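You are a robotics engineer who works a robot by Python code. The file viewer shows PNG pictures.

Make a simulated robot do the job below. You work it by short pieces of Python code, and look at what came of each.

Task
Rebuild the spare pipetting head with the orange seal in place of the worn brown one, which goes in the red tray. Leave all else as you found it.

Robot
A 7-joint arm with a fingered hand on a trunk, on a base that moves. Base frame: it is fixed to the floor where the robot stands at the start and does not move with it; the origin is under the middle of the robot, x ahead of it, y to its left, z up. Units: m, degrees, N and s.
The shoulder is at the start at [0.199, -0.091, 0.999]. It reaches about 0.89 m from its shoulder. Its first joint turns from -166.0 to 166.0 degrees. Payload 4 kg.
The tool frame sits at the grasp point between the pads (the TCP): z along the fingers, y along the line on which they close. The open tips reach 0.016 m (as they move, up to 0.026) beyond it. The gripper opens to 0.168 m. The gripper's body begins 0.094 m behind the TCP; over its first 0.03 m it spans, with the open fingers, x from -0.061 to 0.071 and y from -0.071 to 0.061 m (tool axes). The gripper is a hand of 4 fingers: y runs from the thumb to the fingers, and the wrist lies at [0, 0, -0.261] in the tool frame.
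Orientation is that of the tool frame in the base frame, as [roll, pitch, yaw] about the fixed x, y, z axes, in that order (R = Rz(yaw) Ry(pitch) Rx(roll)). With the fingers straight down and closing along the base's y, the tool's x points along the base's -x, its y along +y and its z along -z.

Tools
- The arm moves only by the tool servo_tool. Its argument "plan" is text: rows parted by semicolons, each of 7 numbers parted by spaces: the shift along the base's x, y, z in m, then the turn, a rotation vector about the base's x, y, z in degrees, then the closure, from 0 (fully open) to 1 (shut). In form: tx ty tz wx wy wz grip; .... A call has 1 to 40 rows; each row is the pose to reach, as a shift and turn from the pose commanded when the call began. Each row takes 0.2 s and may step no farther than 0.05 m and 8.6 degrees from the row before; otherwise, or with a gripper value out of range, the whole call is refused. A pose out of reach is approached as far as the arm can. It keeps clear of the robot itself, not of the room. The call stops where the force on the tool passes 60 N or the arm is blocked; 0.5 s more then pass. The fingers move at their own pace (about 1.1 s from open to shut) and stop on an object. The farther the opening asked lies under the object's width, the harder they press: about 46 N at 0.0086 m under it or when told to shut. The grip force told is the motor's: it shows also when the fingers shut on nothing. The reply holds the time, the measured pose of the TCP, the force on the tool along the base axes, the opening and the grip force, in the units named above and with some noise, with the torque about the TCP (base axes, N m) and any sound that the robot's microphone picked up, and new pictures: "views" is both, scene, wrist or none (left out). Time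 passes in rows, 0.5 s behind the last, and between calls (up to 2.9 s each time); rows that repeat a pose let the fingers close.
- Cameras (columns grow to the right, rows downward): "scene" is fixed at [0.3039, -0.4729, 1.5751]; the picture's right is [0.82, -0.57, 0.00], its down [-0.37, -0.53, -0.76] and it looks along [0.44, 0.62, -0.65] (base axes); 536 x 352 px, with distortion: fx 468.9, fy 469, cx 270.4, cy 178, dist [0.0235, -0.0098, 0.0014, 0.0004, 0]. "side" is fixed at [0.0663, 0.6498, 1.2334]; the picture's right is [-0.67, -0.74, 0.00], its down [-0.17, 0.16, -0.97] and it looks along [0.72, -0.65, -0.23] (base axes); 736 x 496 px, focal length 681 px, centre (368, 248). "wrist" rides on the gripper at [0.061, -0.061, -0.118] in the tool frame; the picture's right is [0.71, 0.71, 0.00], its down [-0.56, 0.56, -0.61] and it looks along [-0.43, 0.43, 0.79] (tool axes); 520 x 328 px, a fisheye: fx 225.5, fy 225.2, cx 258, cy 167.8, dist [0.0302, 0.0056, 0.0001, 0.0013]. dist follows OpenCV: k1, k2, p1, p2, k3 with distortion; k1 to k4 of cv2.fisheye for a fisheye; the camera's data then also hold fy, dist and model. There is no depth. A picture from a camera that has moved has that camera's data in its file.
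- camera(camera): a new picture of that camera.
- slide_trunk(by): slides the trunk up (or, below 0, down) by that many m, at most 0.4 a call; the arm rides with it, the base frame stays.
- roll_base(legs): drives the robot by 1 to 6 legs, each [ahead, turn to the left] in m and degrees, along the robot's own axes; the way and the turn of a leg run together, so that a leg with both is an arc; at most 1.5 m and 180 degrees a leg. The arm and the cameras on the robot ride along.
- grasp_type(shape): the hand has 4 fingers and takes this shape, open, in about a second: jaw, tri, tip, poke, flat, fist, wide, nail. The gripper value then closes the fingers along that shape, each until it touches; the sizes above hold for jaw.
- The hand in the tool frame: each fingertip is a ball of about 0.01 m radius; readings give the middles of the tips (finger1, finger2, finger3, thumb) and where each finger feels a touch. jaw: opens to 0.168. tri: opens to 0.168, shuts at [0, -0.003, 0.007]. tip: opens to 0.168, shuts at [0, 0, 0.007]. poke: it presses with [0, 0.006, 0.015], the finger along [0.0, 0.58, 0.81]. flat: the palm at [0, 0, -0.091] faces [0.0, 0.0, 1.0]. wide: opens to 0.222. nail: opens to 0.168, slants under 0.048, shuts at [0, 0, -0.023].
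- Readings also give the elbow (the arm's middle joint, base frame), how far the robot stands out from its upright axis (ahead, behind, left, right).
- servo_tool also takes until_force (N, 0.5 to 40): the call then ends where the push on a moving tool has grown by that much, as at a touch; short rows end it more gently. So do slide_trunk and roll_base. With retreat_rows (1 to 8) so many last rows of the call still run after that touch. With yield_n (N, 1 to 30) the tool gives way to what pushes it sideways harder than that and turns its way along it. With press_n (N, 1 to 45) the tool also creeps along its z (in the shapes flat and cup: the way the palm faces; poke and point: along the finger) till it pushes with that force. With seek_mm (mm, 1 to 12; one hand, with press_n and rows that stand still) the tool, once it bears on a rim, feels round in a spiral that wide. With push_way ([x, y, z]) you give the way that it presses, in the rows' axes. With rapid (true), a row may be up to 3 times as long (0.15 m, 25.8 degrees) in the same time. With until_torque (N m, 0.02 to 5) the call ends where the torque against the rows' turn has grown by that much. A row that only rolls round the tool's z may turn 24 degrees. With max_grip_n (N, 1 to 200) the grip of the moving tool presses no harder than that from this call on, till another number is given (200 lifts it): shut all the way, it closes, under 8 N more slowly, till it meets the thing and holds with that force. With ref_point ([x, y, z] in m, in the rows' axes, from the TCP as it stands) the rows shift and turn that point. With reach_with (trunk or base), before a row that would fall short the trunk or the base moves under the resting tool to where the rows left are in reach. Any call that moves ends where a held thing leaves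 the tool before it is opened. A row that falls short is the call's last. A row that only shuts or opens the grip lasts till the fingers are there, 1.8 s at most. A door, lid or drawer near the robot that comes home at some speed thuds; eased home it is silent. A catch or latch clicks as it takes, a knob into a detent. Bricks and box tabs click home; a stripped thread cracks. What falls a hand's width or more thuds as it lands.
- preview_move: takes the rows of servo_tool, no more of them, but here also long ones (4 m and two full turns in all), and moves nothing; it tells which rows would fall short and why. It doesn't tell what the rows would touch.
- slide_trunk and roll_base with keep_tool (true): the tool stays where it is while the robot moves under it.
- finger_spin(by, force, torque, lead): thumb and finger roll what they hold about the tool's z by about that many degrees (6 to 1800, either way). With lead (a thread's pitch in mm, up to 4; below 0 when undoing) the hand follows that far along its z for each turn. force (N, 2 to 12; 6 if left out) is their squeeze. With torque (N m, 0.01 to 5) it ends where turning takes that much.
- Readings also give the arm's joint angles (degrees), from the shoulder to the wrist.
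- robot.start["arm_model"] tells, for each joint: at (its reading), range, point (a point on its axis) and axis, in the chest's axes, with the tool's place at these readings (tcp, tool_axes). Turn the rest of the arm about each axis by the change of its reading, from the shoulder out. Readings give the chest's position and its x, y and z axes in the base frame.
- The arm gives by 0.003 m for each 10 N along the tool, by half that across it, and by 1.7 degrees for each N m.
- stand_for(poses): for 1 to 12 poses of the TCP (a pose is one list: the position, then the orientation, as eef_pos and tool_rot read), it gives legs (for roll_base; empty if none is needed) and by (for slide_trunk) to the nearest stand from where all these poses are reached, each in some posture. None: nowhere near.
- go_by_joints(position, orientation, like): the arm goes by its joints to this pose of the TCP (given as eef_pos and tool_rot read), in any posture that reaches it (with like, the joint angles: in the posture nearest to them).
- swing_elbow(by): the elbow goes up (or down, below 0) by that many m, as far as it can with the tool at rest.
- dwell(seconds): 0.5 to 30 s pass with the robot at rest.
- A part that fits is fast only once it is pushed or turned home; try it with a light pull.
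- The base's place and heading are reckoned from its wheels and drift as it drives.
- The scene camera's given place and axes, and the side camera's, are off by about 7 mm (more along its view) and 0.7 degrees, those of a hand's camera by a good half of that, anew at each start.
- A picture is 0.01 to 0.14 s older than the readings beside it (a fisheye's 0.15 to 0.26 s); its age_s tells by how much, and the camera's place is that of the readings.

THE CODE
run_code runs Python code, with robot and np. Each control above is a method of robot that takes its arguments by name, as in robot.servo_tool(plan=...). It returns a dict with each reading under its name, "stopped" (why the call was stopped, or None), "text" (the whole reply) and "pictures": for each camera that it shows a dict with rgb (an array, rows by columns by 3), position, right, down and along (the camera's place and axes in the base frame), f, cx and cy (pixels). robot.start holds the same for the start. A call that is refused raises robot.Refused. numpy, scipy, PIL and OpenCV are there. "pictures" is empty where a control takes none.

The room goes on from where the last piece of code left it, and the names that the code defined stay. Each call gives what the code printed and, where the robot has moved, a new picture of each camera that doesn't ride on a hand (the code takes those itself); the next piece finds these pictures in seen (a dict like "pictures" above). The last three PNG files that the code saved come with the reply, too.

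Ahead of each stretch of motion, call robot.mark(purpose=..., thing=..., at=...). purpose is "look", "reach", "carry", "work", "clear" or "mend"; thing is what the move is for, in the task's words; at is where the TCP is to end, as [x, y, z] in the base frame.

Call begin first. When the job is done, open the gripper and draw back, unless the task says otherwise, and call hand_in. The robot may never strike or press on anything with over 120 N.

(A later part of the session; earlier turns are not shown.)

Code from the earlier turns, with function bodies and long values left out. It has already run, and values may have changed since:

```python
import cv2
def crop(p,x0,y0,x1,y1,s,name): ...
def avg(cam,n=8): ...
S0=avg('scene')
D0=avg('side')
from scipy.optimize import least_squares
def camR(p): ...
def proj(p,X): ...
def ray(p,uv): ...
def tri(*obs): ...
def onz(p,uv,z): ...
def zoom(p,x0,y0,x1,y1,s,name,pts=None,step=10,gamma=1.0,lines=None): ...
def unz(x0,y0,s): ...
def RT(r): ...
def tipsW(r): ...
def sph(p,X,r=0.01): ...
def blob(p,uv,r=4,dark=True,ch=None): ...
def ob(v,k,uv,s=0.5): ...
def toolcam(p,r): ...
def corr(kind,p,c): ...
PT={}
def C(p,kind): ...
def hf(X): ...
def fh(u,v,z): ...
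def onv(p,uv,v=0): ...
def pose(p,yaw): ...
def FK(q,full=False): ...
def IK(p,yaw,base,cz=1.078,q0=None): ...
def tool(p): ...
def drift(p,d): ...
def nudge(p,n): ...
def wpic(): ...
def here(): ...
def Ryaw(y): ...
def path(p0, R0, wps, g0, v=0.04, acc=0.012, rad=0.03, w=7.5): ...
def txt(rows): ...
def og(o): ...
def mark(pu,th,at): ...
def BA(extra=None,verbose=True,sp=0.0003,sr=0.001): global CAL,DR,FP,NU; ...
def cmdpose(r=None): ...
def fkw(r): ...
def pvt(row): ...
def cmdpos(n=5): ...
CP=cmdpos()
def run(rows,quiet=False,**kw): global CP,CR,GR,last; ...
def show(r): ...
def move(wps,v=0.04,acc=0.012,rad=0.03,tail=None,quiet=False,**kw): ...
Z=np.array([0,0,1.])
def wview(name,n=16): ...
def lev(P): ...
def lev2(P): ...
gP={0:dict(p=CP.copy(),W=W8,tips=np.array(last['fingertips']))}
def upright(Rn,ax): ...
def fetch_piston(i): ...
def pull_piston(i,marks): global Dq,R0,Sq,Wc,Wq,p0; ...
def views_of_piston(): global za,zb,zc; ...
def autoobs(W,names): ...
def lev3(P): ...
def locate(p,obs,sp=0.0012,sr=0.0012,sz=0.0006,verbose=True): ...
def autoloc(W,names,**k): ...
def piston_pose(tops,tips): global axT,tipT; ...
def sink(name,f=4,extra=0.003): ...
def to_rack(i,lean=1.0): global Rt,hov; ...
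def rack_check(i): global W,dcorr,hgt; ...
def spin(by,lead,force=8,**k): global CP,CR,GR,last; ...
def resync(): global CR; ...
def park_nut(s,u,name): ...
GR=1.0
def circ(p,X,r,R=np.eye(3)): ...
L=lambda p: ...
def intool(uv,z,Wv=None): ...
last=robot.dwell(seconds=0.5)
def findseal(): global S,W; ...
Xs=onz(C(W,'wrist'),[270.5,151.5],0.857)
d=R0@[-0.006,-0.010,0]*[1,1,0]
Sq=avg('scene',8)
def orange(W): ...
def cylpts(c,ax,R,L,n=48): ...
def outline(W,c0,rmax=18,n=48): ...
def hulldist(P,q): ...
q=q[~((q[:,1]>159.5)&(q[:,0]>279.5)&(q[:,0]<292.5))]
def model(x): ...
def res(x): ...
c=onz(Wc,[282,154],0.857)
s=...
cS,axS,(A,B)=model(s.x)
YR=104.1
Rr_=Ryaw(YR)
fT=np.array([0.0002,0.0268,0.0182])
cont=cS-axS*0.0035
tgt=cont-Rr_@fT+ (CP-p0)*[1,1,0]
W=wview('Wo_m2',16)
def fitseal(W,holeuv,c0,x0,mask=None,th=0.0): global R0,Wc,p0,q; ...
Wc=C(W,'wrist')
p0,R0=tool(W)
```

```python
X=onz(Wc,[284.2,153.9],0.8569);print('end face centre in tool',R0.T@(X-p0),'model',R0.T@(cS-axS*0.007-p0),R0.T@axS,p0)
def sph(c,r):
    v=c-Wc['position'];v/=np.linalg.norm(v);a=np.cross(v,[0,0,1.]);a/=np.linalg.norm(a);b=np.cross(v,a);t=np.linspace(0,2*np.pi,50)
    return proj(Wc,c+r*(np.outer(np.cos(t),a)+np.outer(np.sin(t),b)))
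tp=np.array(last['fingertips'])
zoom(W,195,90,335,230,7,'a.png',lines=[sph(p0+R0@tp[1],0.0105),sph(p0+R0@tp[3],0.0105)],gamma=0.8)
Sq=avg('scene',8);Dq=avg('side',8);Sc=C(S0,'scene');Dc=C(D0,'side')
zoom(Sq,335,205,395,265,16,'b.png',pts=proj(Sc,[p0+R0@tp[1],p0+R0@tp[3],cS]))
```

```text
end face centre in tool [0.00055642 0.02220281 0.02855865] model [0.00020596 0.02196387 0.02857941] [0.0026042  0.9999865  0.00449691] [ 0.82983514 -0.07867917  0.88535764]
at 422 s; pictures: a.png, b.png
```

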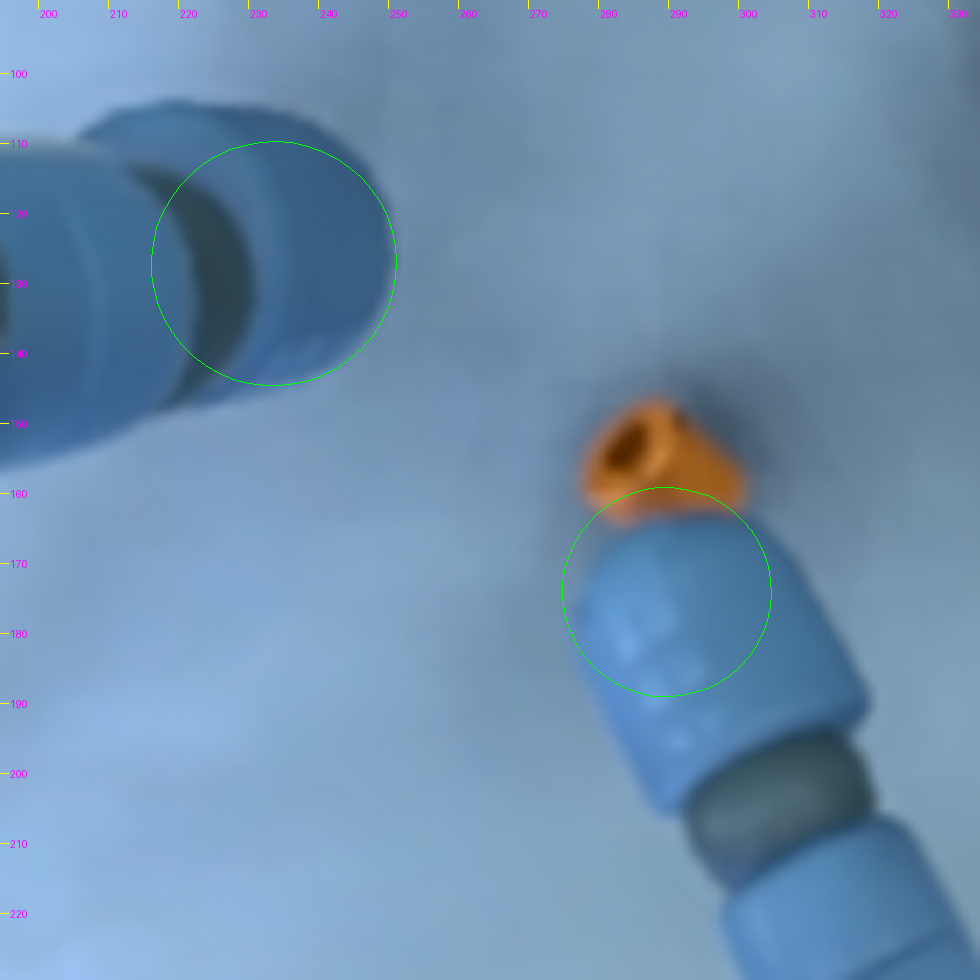

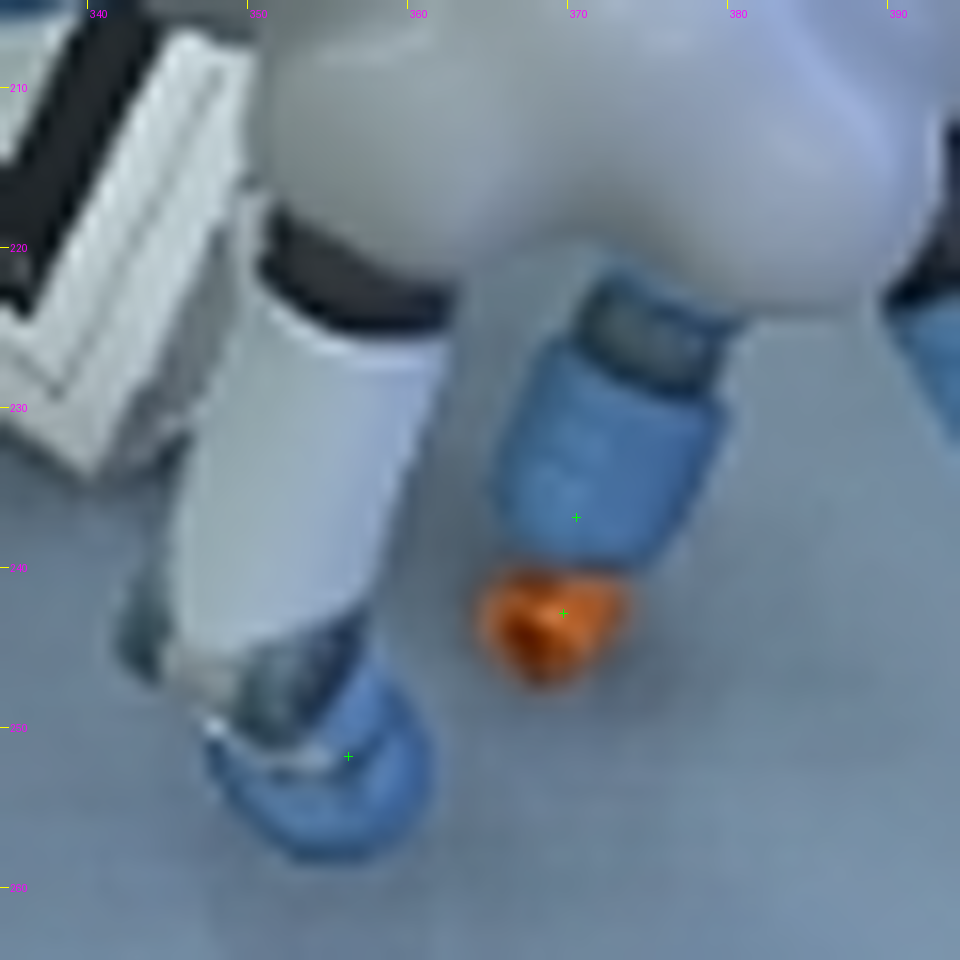

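```python
d0=R0@[0.0003,-0.002,0]*[1,1,0]
mark('mend','orange seal',CP+d0-Z*0.004)
rows=[[*(d0*0.5-Z*0.001),0,0,0,GR],[*(d0-Z*0.002),0,0,0,GR]]+[[*(d0-Z*(0.002+0.0005*k)),0,0,0,GR] for k in range(1,7)]
run(rows,until_force=1.3)
W=wview('Wo_m3',16);Wc=C(W,'wrist');p0,R0=tool(W)
zoom(W,255,125,315,185,16,'a.png',lines=[proj(Wc,A),proj(Wc,B)])
```

```text
CMD [ 0.8277 -0.0788  0.8802] uvz [-0.1897  0.1048  0.8802] cam [ 0.8269 -0.0796  0.8808] | clock: 424.0 | eef_pos: [0.8276, -0.0792, 0.8809] | tool_rot: [179.5, -0.1, 104.1] | contact_force: [0.3, 0.6, 1.5] | ft_torque: [0.02, -0.05, 0.0] | opening: 0.0326 | grasp_force: 0.1 | fingertips: [[0.1236, 0.0001, -0.0128], [0.0, 0.026, 0.0081], [-0.1243, 0.0004, -0.0128], [0.0003, -0.0265, 0.0071]] | touch: [-, [0.0002, 0.0271, 0.0177], -, -] | joint angles: [34.7, -2.7, 45.4, 71.3, -0.7, 62.9, -39.5] | joints allow a turn about the tool's z of: [220.0, -140.0] | chest position: [0.1853, 0.2059, 1.0788] | stopped in row 8: the force on the tool changed by as much as was asked; the commanded pose now lies on the row's line, as far along as the tool got
at 424 s; pictures: scene, side, a.png
```

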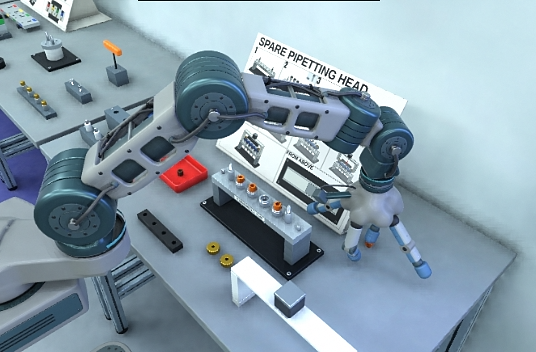

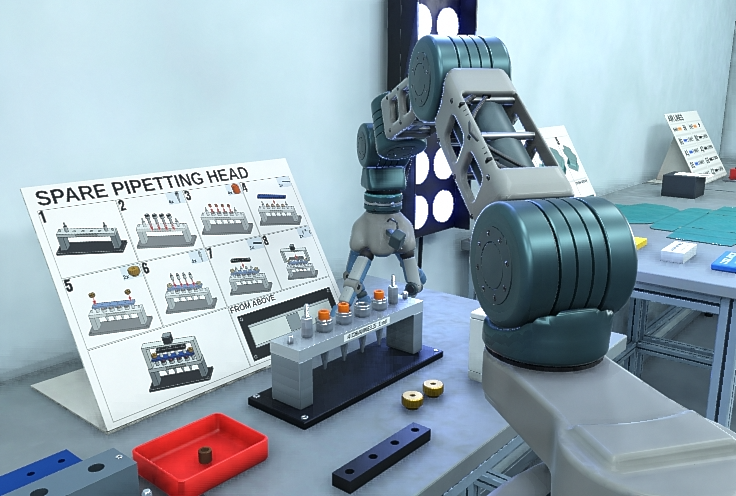

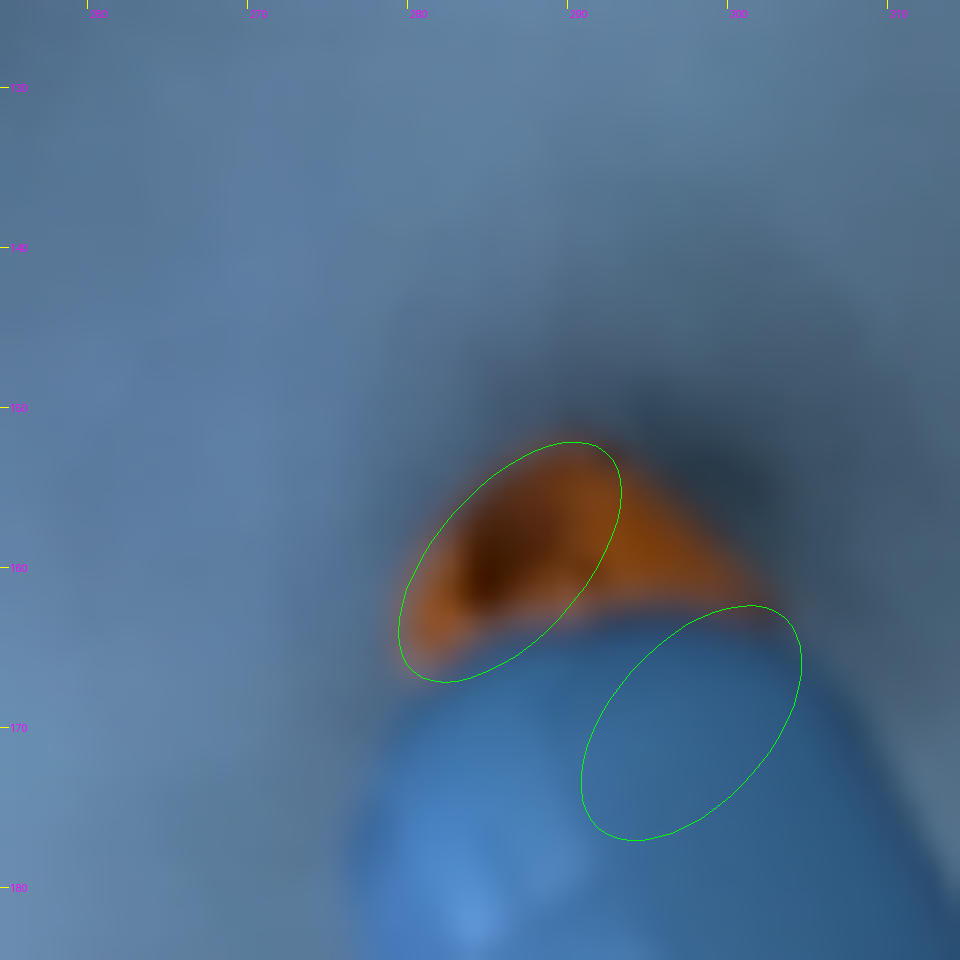

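```python
c_roll=CP.copy()
fw=-axS
mark('mend','orange seal',CP+fw*0.028+Z*0.002)
rows=[[*(fw*s*0.001+Z*h*0.001),0,0,0,GR] for s,h in [(1,0.0),(2.5,0.2),(4,0.4),(5.5,0.5),(7,0.6),(8.5,0.6)]]
run(rows)
W=wview('Wo_m4',16);Wc=C(W,'wrist');p0,R0=tool(W);Sq=avg('scene',8)
def tipped(th,piv=None):
    piv=cS-axS*0.007-Z*0.0069 if piv is None else piv
    a=axS*np.cos(th)+Z*np.sin(th);n=-axS*np.sin(th)+Z*np.cos(th)
    return cylpts(piv+a*0.007+n*0.0069,a,0.0069,0.014)
A2,B2=tipped(np.radians(32))
zoom(W,255,135,325,195,14,'a.png',lines=[proj(Wc,A2),proj(Wc,B2)],gamma=0.8)
zoom(Sq,345,220,385,260,22,'b.png',lines=[proj(Sc,A2),proj(Sc,B2)])
```

```text
CMD [ 0.8195 -0.0808  0.8808] uvz [-0.1907  0.0964  0.8808] cam [ 0.8186 -0.0823  0.8802] | clock: 425.5 | eef_pos: [0.8194, -0.0814, 0.8796] | tool_rot: [179.5, -0.1, 104.1] | contact_force: [-0.3, -0.6, 0.5] | ft_torque: [0.04, -0.01, -0.03] | opening: 0.0331 | grasp_force: 0.1 | fingertips: [[0.1236, 0.0001, -0.0128], [0.0, 0.026, 0.0081], [-0.1243, 0.0004, -0.0128], [0.0003, -0.0265, 0.0071]] | joint angles: [35.2, -2.6, 43.8, 74.2, -0.6, 61.7, -40.1] | joints allow a turn about the tool's z of: [220.0, -140.0] | chest position: [0.1853, 0.2058, 1.0788]
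at 426 s; pictures: scene, side, a.png, b.png
```

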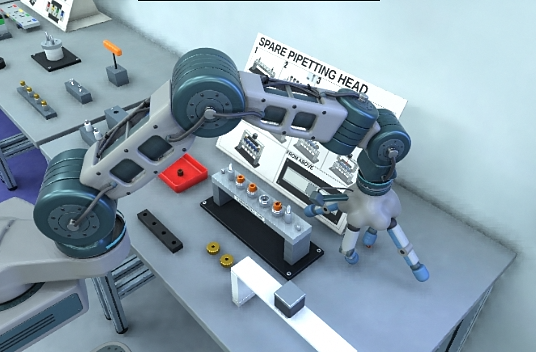

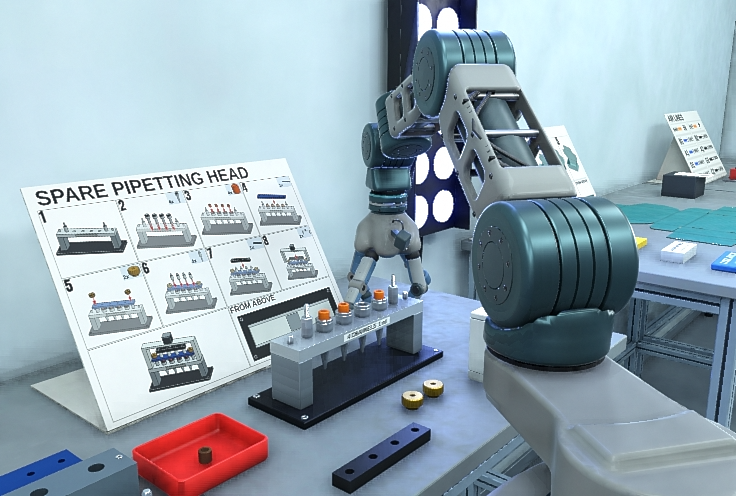

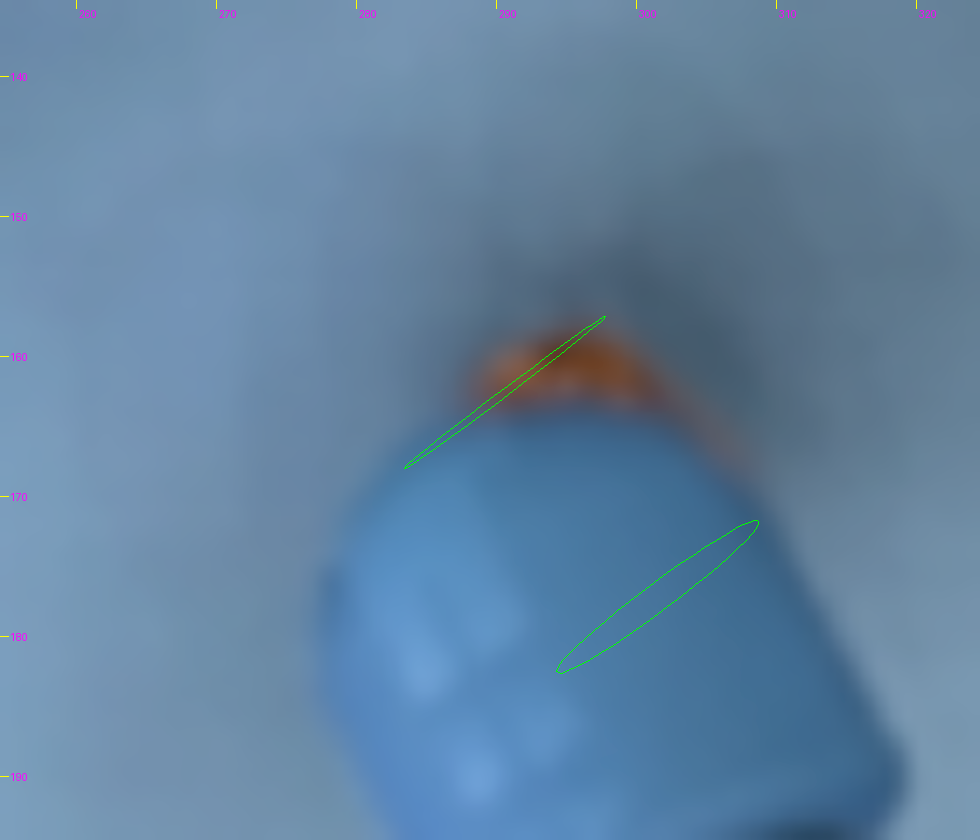

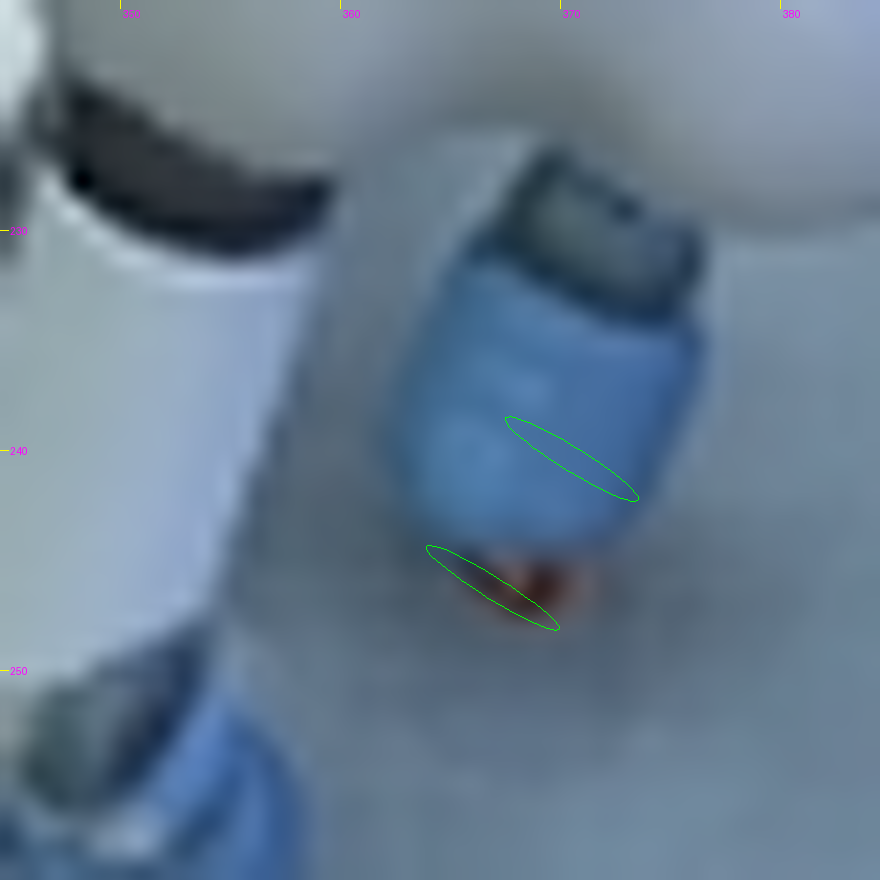

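```python
zoom(W,265,140,325,195,16,'a.png',lines=[proj(Wc,A),proj(Wc,B)],gamma=0.7)
zoom(Sq,350,225,385,260,24,'b.png',lines=[proj(Sc,A),proj(Sc,B)],gamma=0.7)
print(R0.T@(cS-axS*0.007-p0),p0)
```

```text
[0.00032943 0.03304011 0.0234654 ] [ 0.81915477 -0.08152384  0.88019532]
at 426 s; pictures: a.png, b.png
```

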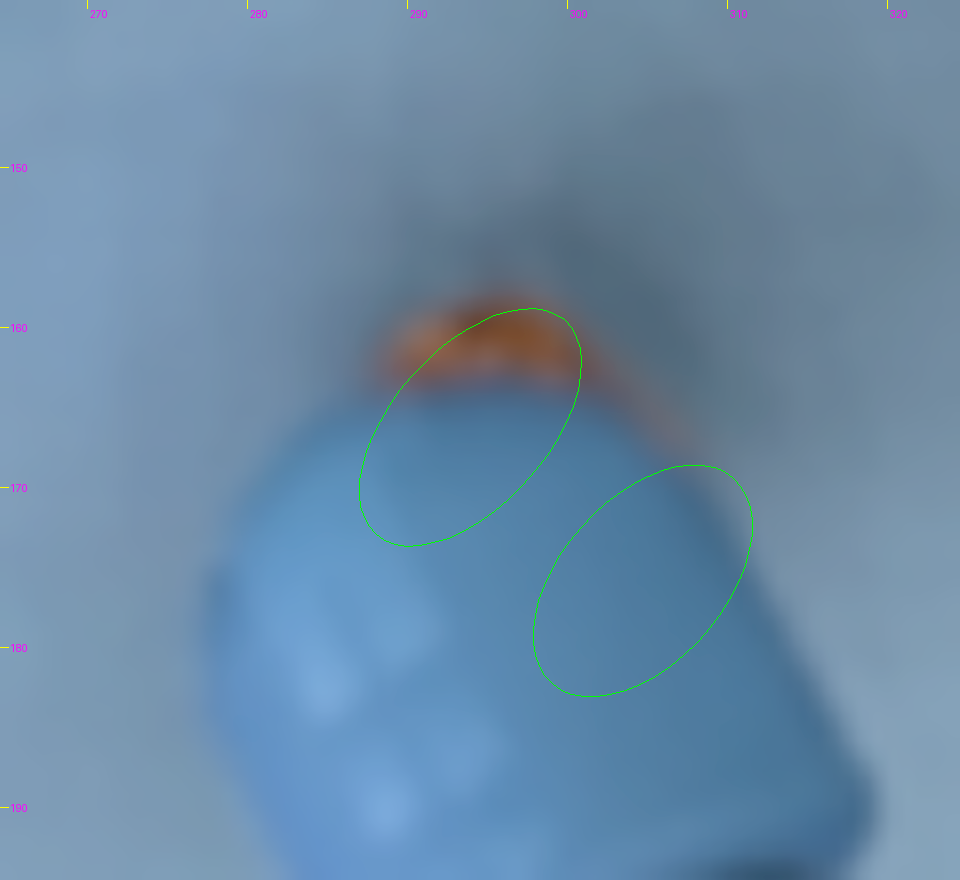

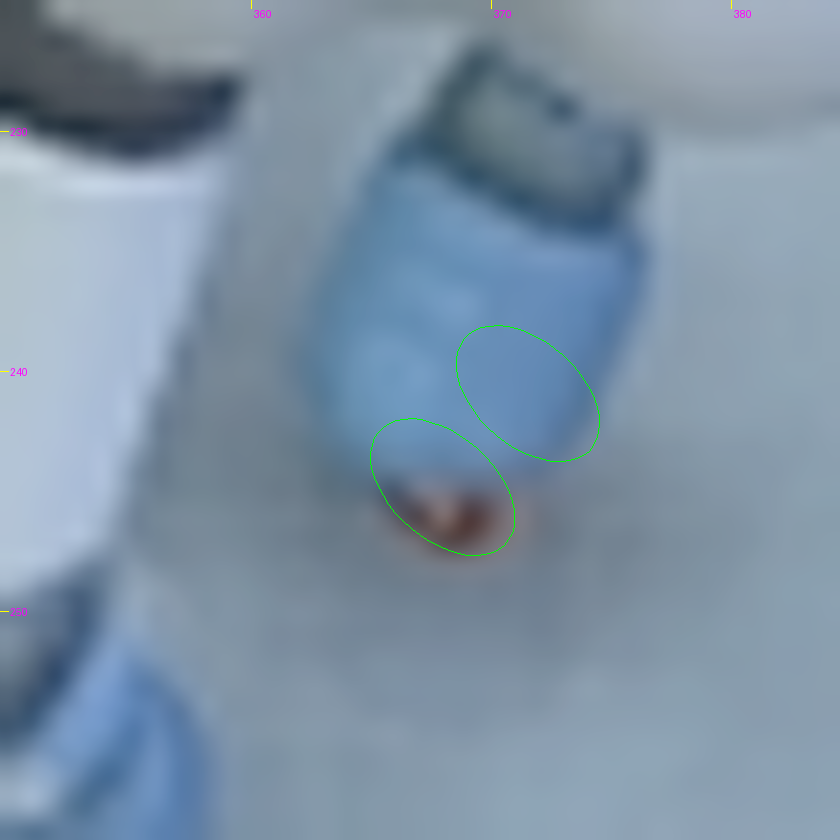

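```python
mark('mend','orange seal',CP+axS*0.0085)
d=axS*0.0085
rows=[[*(d*0.15+Z*0.002),0,0,0,GR],[*(d*0.6+Z*0.003),0,0,0,GR],[*(d+Z*0.0028),0,0,0,GR],[*(d+Z*0.002),0,0,0,GR]]
run(rows)
W=wview('Wo_m5',16);Wc=C(W,'wrist');p0,R0=tool(W);Sq=avg('scene',8)
zoom(W,255,130,315,190,16,'a.png',lines=[proj(Wc,A),proj(Wc,B)],gamma=0.8)
```

```text
CMD [ 0.8277 -0.0788  0.8828] uvz [-0.1897  0.1048  0.8828] cam [ 0.8272 -0.0788  0.8827] | clock: 426.5 | eef_pos: [0.8261, -0.0781, 0.8838] | tool_rot: [179.7, -0.1, 104.2] | contact_force: [0.2, 0.5, -0.6] | ft_torque: [-0.03, -0.03, 0.04] | opening: 0.0329 | grasp_force: 0.0 | fingertips: [[0.1236, 0.0001, -0.0128], [0.0, 0.026, 0.0081], [-0.1243, 0.0004, -0.0128], [0.0003, -0.0265, 0.0071]] | joint angles: [34.6, -2.6, 45.1, 71.4, -0.6, 63.3, -39.5] | joints allow a turn about the tool's z of: [220.0, -140.0] | chest position: [0.1853, 0.2059, 1.0788]
at 426 s; pictures: scene, side, a.png
```

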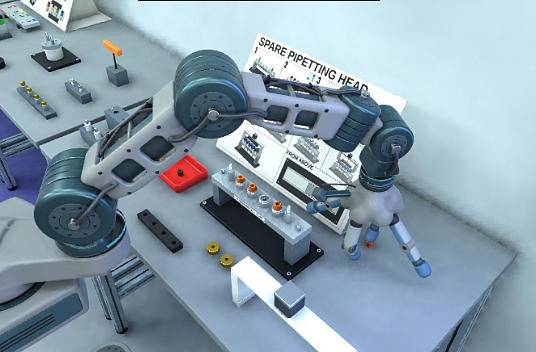

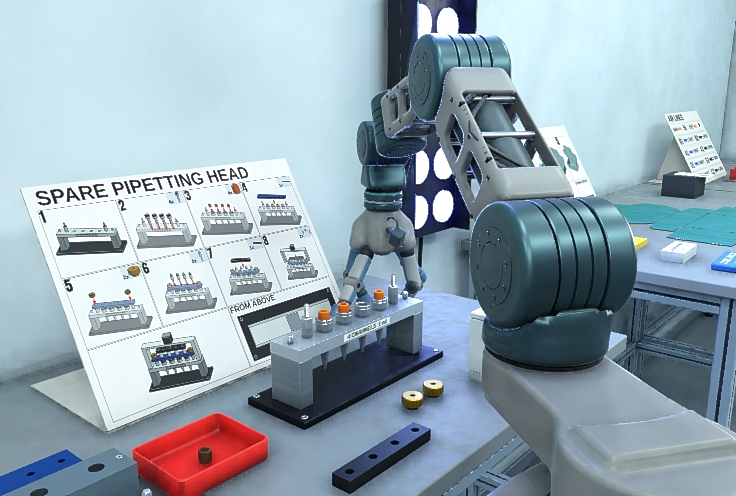

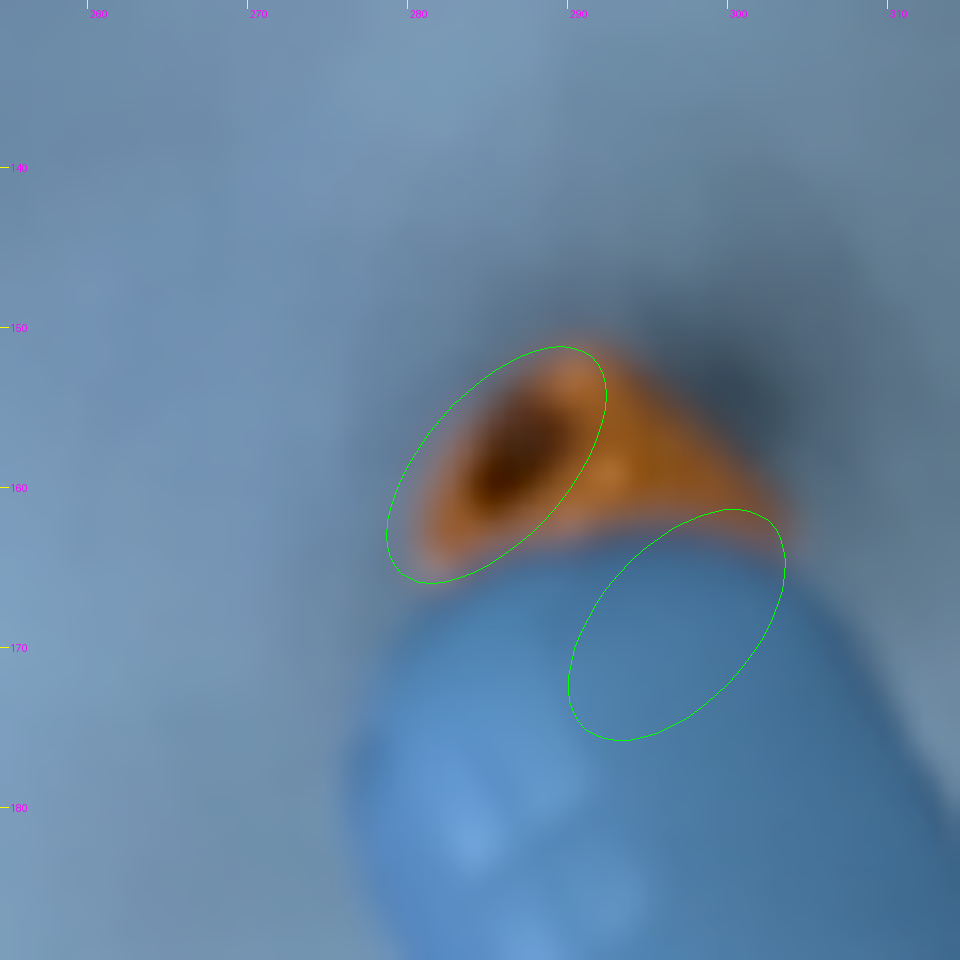

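```python
X=onz(Wc,[287.0,158.0],0.8567);t=R0.T@(X-p0);print(t)
d0=R0@[t[0]-0.0001,t[1]+0.0035-0.0271,0]*[1,1,0];print(d0)
rows=[[*(d0-Z*0.0008),0,0,0,GR]]+[[*(d0-Z*(0.0008+0.0005*k)),0,0,0,GR] for k in range(1,7)]
run(rows,until_force=1.3)
W=wview('Wo_m6',8);Wc=C(W,'wrist');p0,R0=tool(W)
zoom(W,255,130,315,190,16,'b.png',gamma=0.8)
print('touch' in last['text'])
if 'touch:' in last['text']:
    mark('mend','orange seal',CP+fw*0.028+Z*0.002)
    rows=[[*(fw*s*0.001),0,0,0,GR] for s in [0,0,0.7,1.6,2.6,3.6,4.6,5.6,6.6,7.6]]
    run(rows,press_n=2)
    W=wview('Wo_m7',16);Wc=C(W,'wrist');p0,R0=tool(W);Sq=avg('scene',8)
    A2,B2=tipped(np.radians(30))
    zoom(W,255,135,325,195,14,'a.png',lines=[proj(Wc,A2),proj(Wc,B2)],gamma=0.8)
    zoom(Sq,345,220,385,260,22,'c.png',lines=[proj(Sc,A2),proj(Sc,B2)])
```

```text
[0.00038704 0.02537878 0.02649386]
[0.00165558 0.00071095 0.        ]
CMD [ 0.8294 -0.0781  0.8802] uvz [-0.1893  0.1066  0.8802] cam [ 0.8296 -0.0786  0.8803] | clock: 428.5 | eef_pos: [0.8297, -0.0791, 0.8797] | tool_rot: [179.6, -0.1, 104.1] | contact_force: [-0.1, 0.2, 0.8] | ft_torque: [-0.02, -0.02, -0.01] | opening: 0.0333 | grasp_force: 0.1 | fingertips: [[0.1236, 0.0001, -0.0128], [-0.0003, 0.0265, 0.0057], [-0.1243, 0.0004, -0.0128], [0.0003, -0.0265, 0.0071]] | touch: [-, [0.0004, 0.027, 0.0172], -, -] | joint angles: [34.5, -2.6, 45.8, 70.7, -0.6, 63.2, -39.5] | joints allow a turn about the tool's z of: [220.0, -140.0] | chest position: [0.1853, 0.2058, 1.0788] | stopped in row 7: the force on the tool changed by as much as was asked; the commanded pose now lies on the row's line, as far along as the tool got
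True
CMD [ 0.8223 -0.0795  0.8809] uvz [-0.1897  0.0994  0.8809] cam [ 0.8215 -0.0806  0.8809] | clock: 430.9 | eef_pos: [0.8234, -0.0784, 0.8794] | tool_rot: [179.6, -0.2, 104.1] | contact_force: [-0.5, -0.4, -0.1] | ft_torque: [0.0, -0.03, 0.0] | opening: 0.0324 | grasp_force: 0.1 | fingertips: [[0.1236, 0.0001, -0.0128], [-0.0003, 0.0265, 0.0057], [-0.1243, 0.0004, -0.0128], [0.0003, -0.0265, 0.0071]] | joint angles: [34.9, -2.6, 44.2, 73.4, -0.6, 62.1, -39.9] | joints allow a turn about the tool's z of: [220.0, -140.0] | chest position: [0.1853, 0.2058, 1.0787]
at 431 s; pictures: scene, side, b.png, a.png, c.png
```

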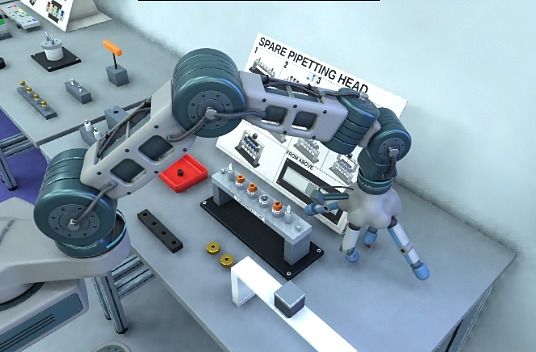

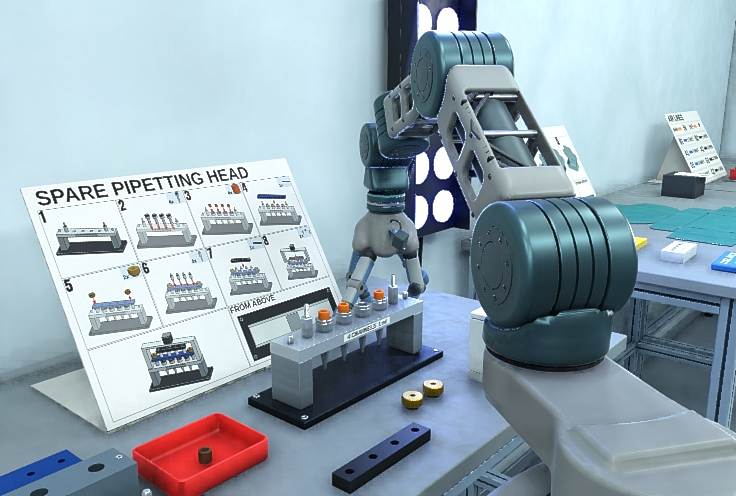

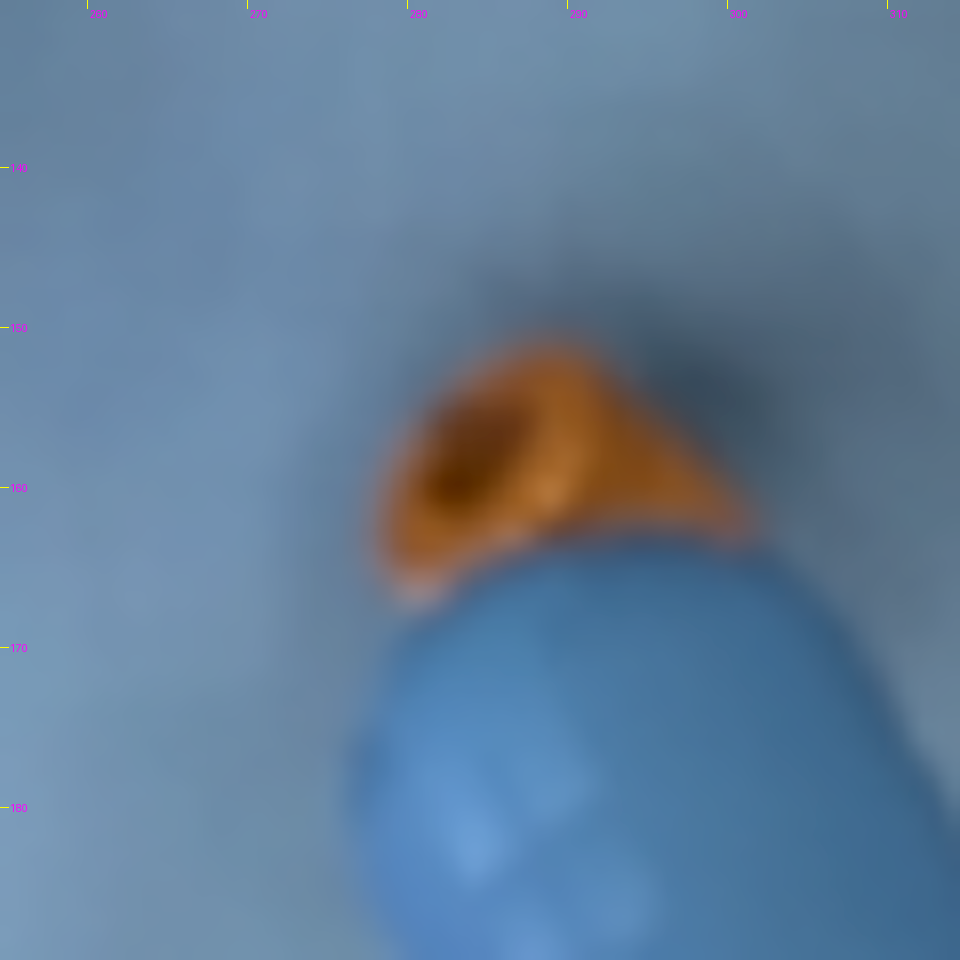

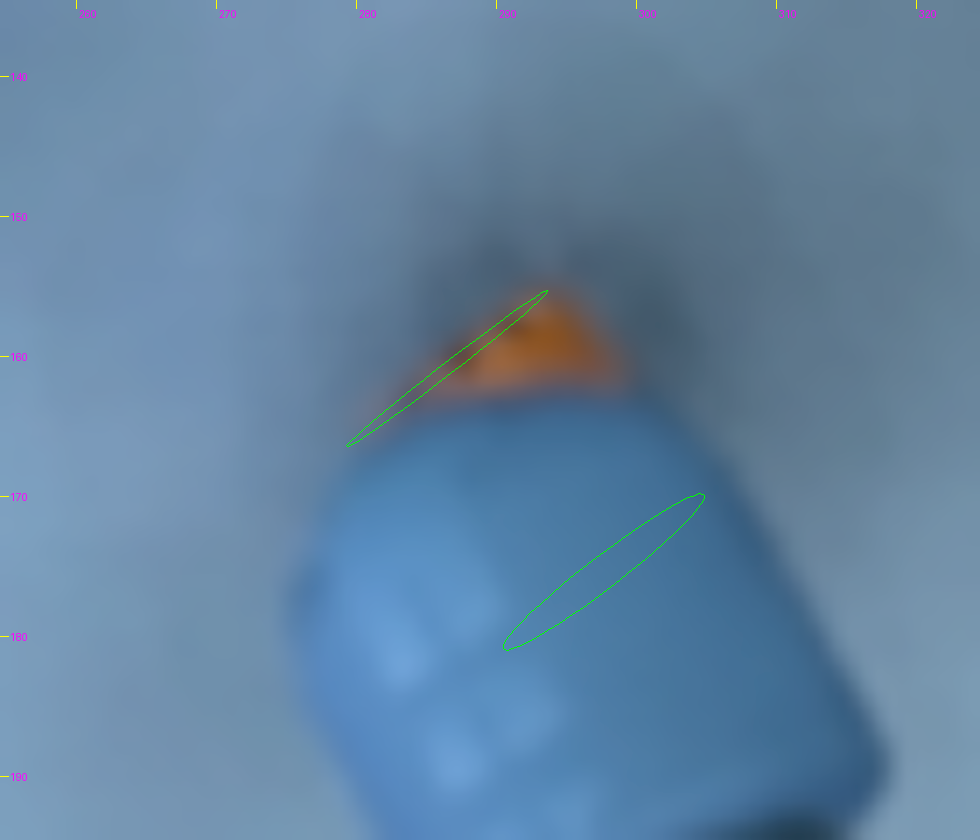

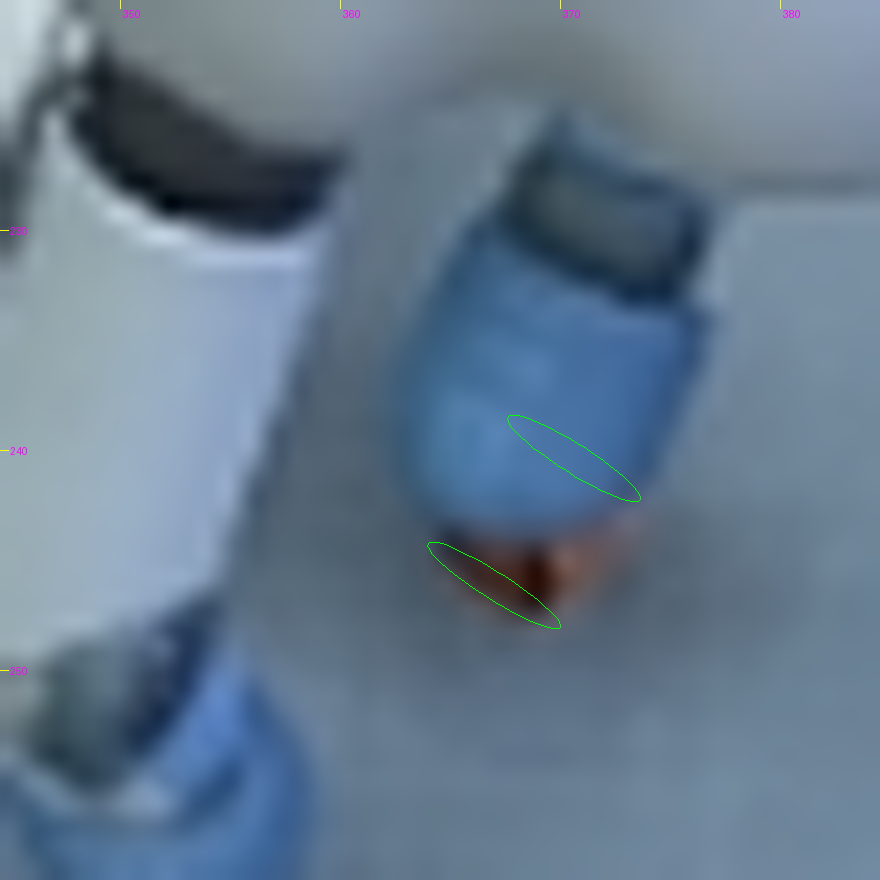

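```python
rows=[[*(fw*s*0.001+Z*h*0.001),0,0,0,GR] for s,h in [(0,-0.7),(0.6,-0.8),(1.8,-0.85),(3.0,-0.95),(4.3,-1.1),(5.6,-1.25),(7,-1.4),(8.5,-1.5),(10,-1.3),(11.5,-0.8)]]
run(rows)
W=wview('Wo_m8',16);Wc=C(W,'wrist');p0,R0=tool(W);Sq=avg('scene',8)
A2,B2=tipped(np.radians(68))
zoom(W,255,135,325,195,14,'a.png',lines=[proj(Wc,A2),proj(Wc,B2)],gamma=0.8)
zoom(Sq,345,220,385,260,22,'c.png',lines=[proj(Sc,A2),proj(Sc,B2)])
```

```text
CMD [ 0.8111 -0.0823  0.8801] uvz [-0.1911  0.0879  0.8801] cam [ 0.8117 -0.0821  0.8795] | clock: 433.2 | eef_pos: [0.8115, -0.0816, 0.8804] | tool_rot: [179.6, -0.1, 104.1] | contact_force: [0.0, -0.1, -0.2] | ft_torque: [0.01, 0.02, -0.04] | opening: 0.0328 | grasp_force: 0.0 | fingertips: [[0.1236, 0.0001, -0.0128], [0.0004, 0.0265, 0.0067], [-0.1243, 0.0004, -0.0128], [0.0003, -0.0265, 0.0071]] | joint angles: [35.4, -2.5, 42.3, 76.9, -0.6, 60.5, -40.6] | joints allow a turn about the tool's z of: [220.0, -140.0] | chest position: [0.1853, 0.2059, 1.0788]
at 433 s; pictures: scene, side, a.png, c.png
```

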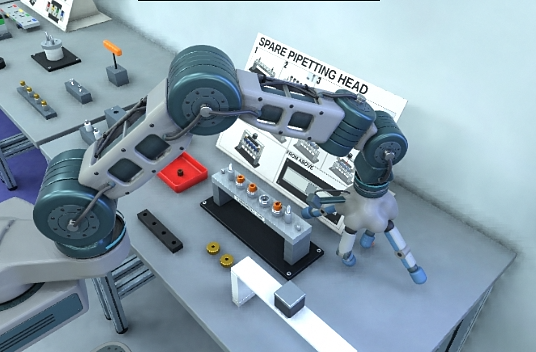

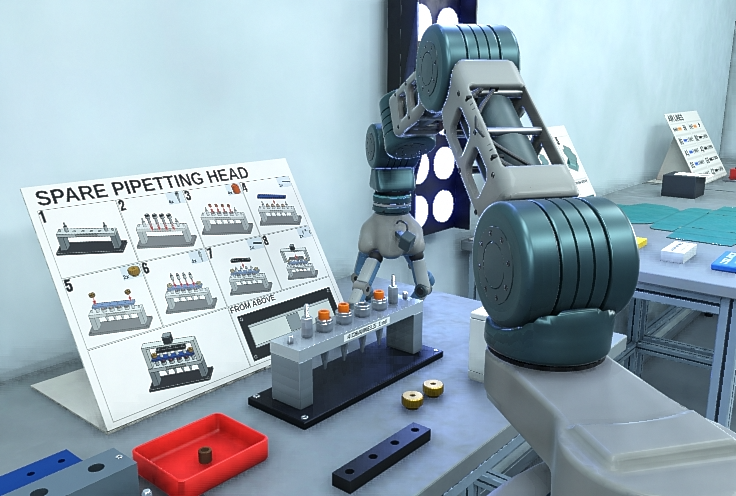

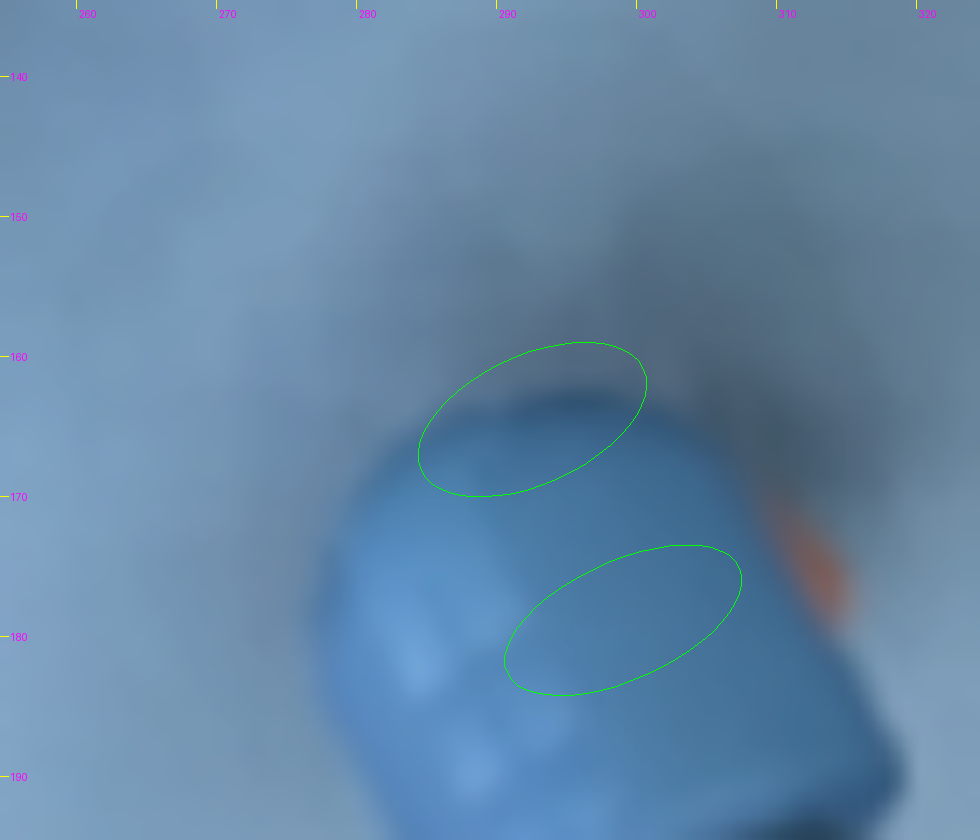

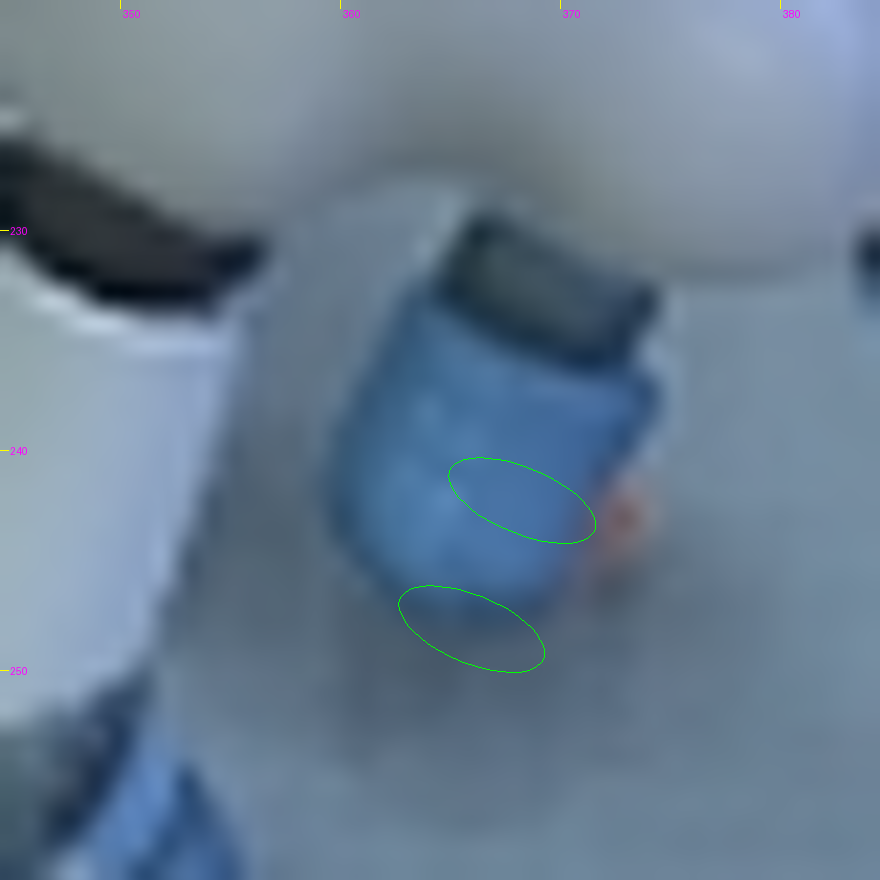

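```python
tgt=np.array([0.8290,-0.0782,0.8830]);d=(tgt-CP)*[1,1,0]
mark('mend','orange seal',tgt)
rows=[[*(Z*0.003),0,0,0,GR],[*(d*0.25+Z*0.005),0,0,0,GR],[*(d*0.6+Z*0.005),0,0,0,GR],[*(d*0.9+Z*0.0045),0,0,0,GR],[*(tgt-CP),0,0,0,GR],[*(tgt-CP),0,0,0,GR]]
run(rows)
W=wview('Wo_m9',16);Wc=C(W,'wrist');p0,R0=tool(W);Sq=avg('scene',8)
zoom(W,255,130,315,190,16,'a.png',lines=[proj(Wc,A),proj(Wc,B)],gamma=0.8)
```

```text
CMD [ 0.829  -0.0782  0.883 ] uvz [-0.1893  0.1062  0.883 ] cam [ 0.8282 -0.079   0.8832] | clock: 434.7 | eef_pos: [0.8298, -0.0787, 0.8837] | tool_rot: [179.6, -0.1, 104.1] | contact_force: [0.3, -0.4, 0.3] | ft_torque: [-0.01, -0.04, -0.04] | opening: 0.0328 | grasp_force: 0.0 | fingertips: [[0.1236, 0.0001, -0.0128], [0.0004, 0.0265, 0.0067], [-0.1243, 0.0004, -0.0128], [0.0003, -0.0265, 0.0071]] | joint angles: [34.4, -2.5, 45.3, 71.0, -0.6, 63.5, -39.5] | joints allow a turn about the tool's z of: [220.0, -140.0] | chest position: [0.1854, 0.2058, 1.0788]
at 435 s; pictures: scene, side, a.png
```

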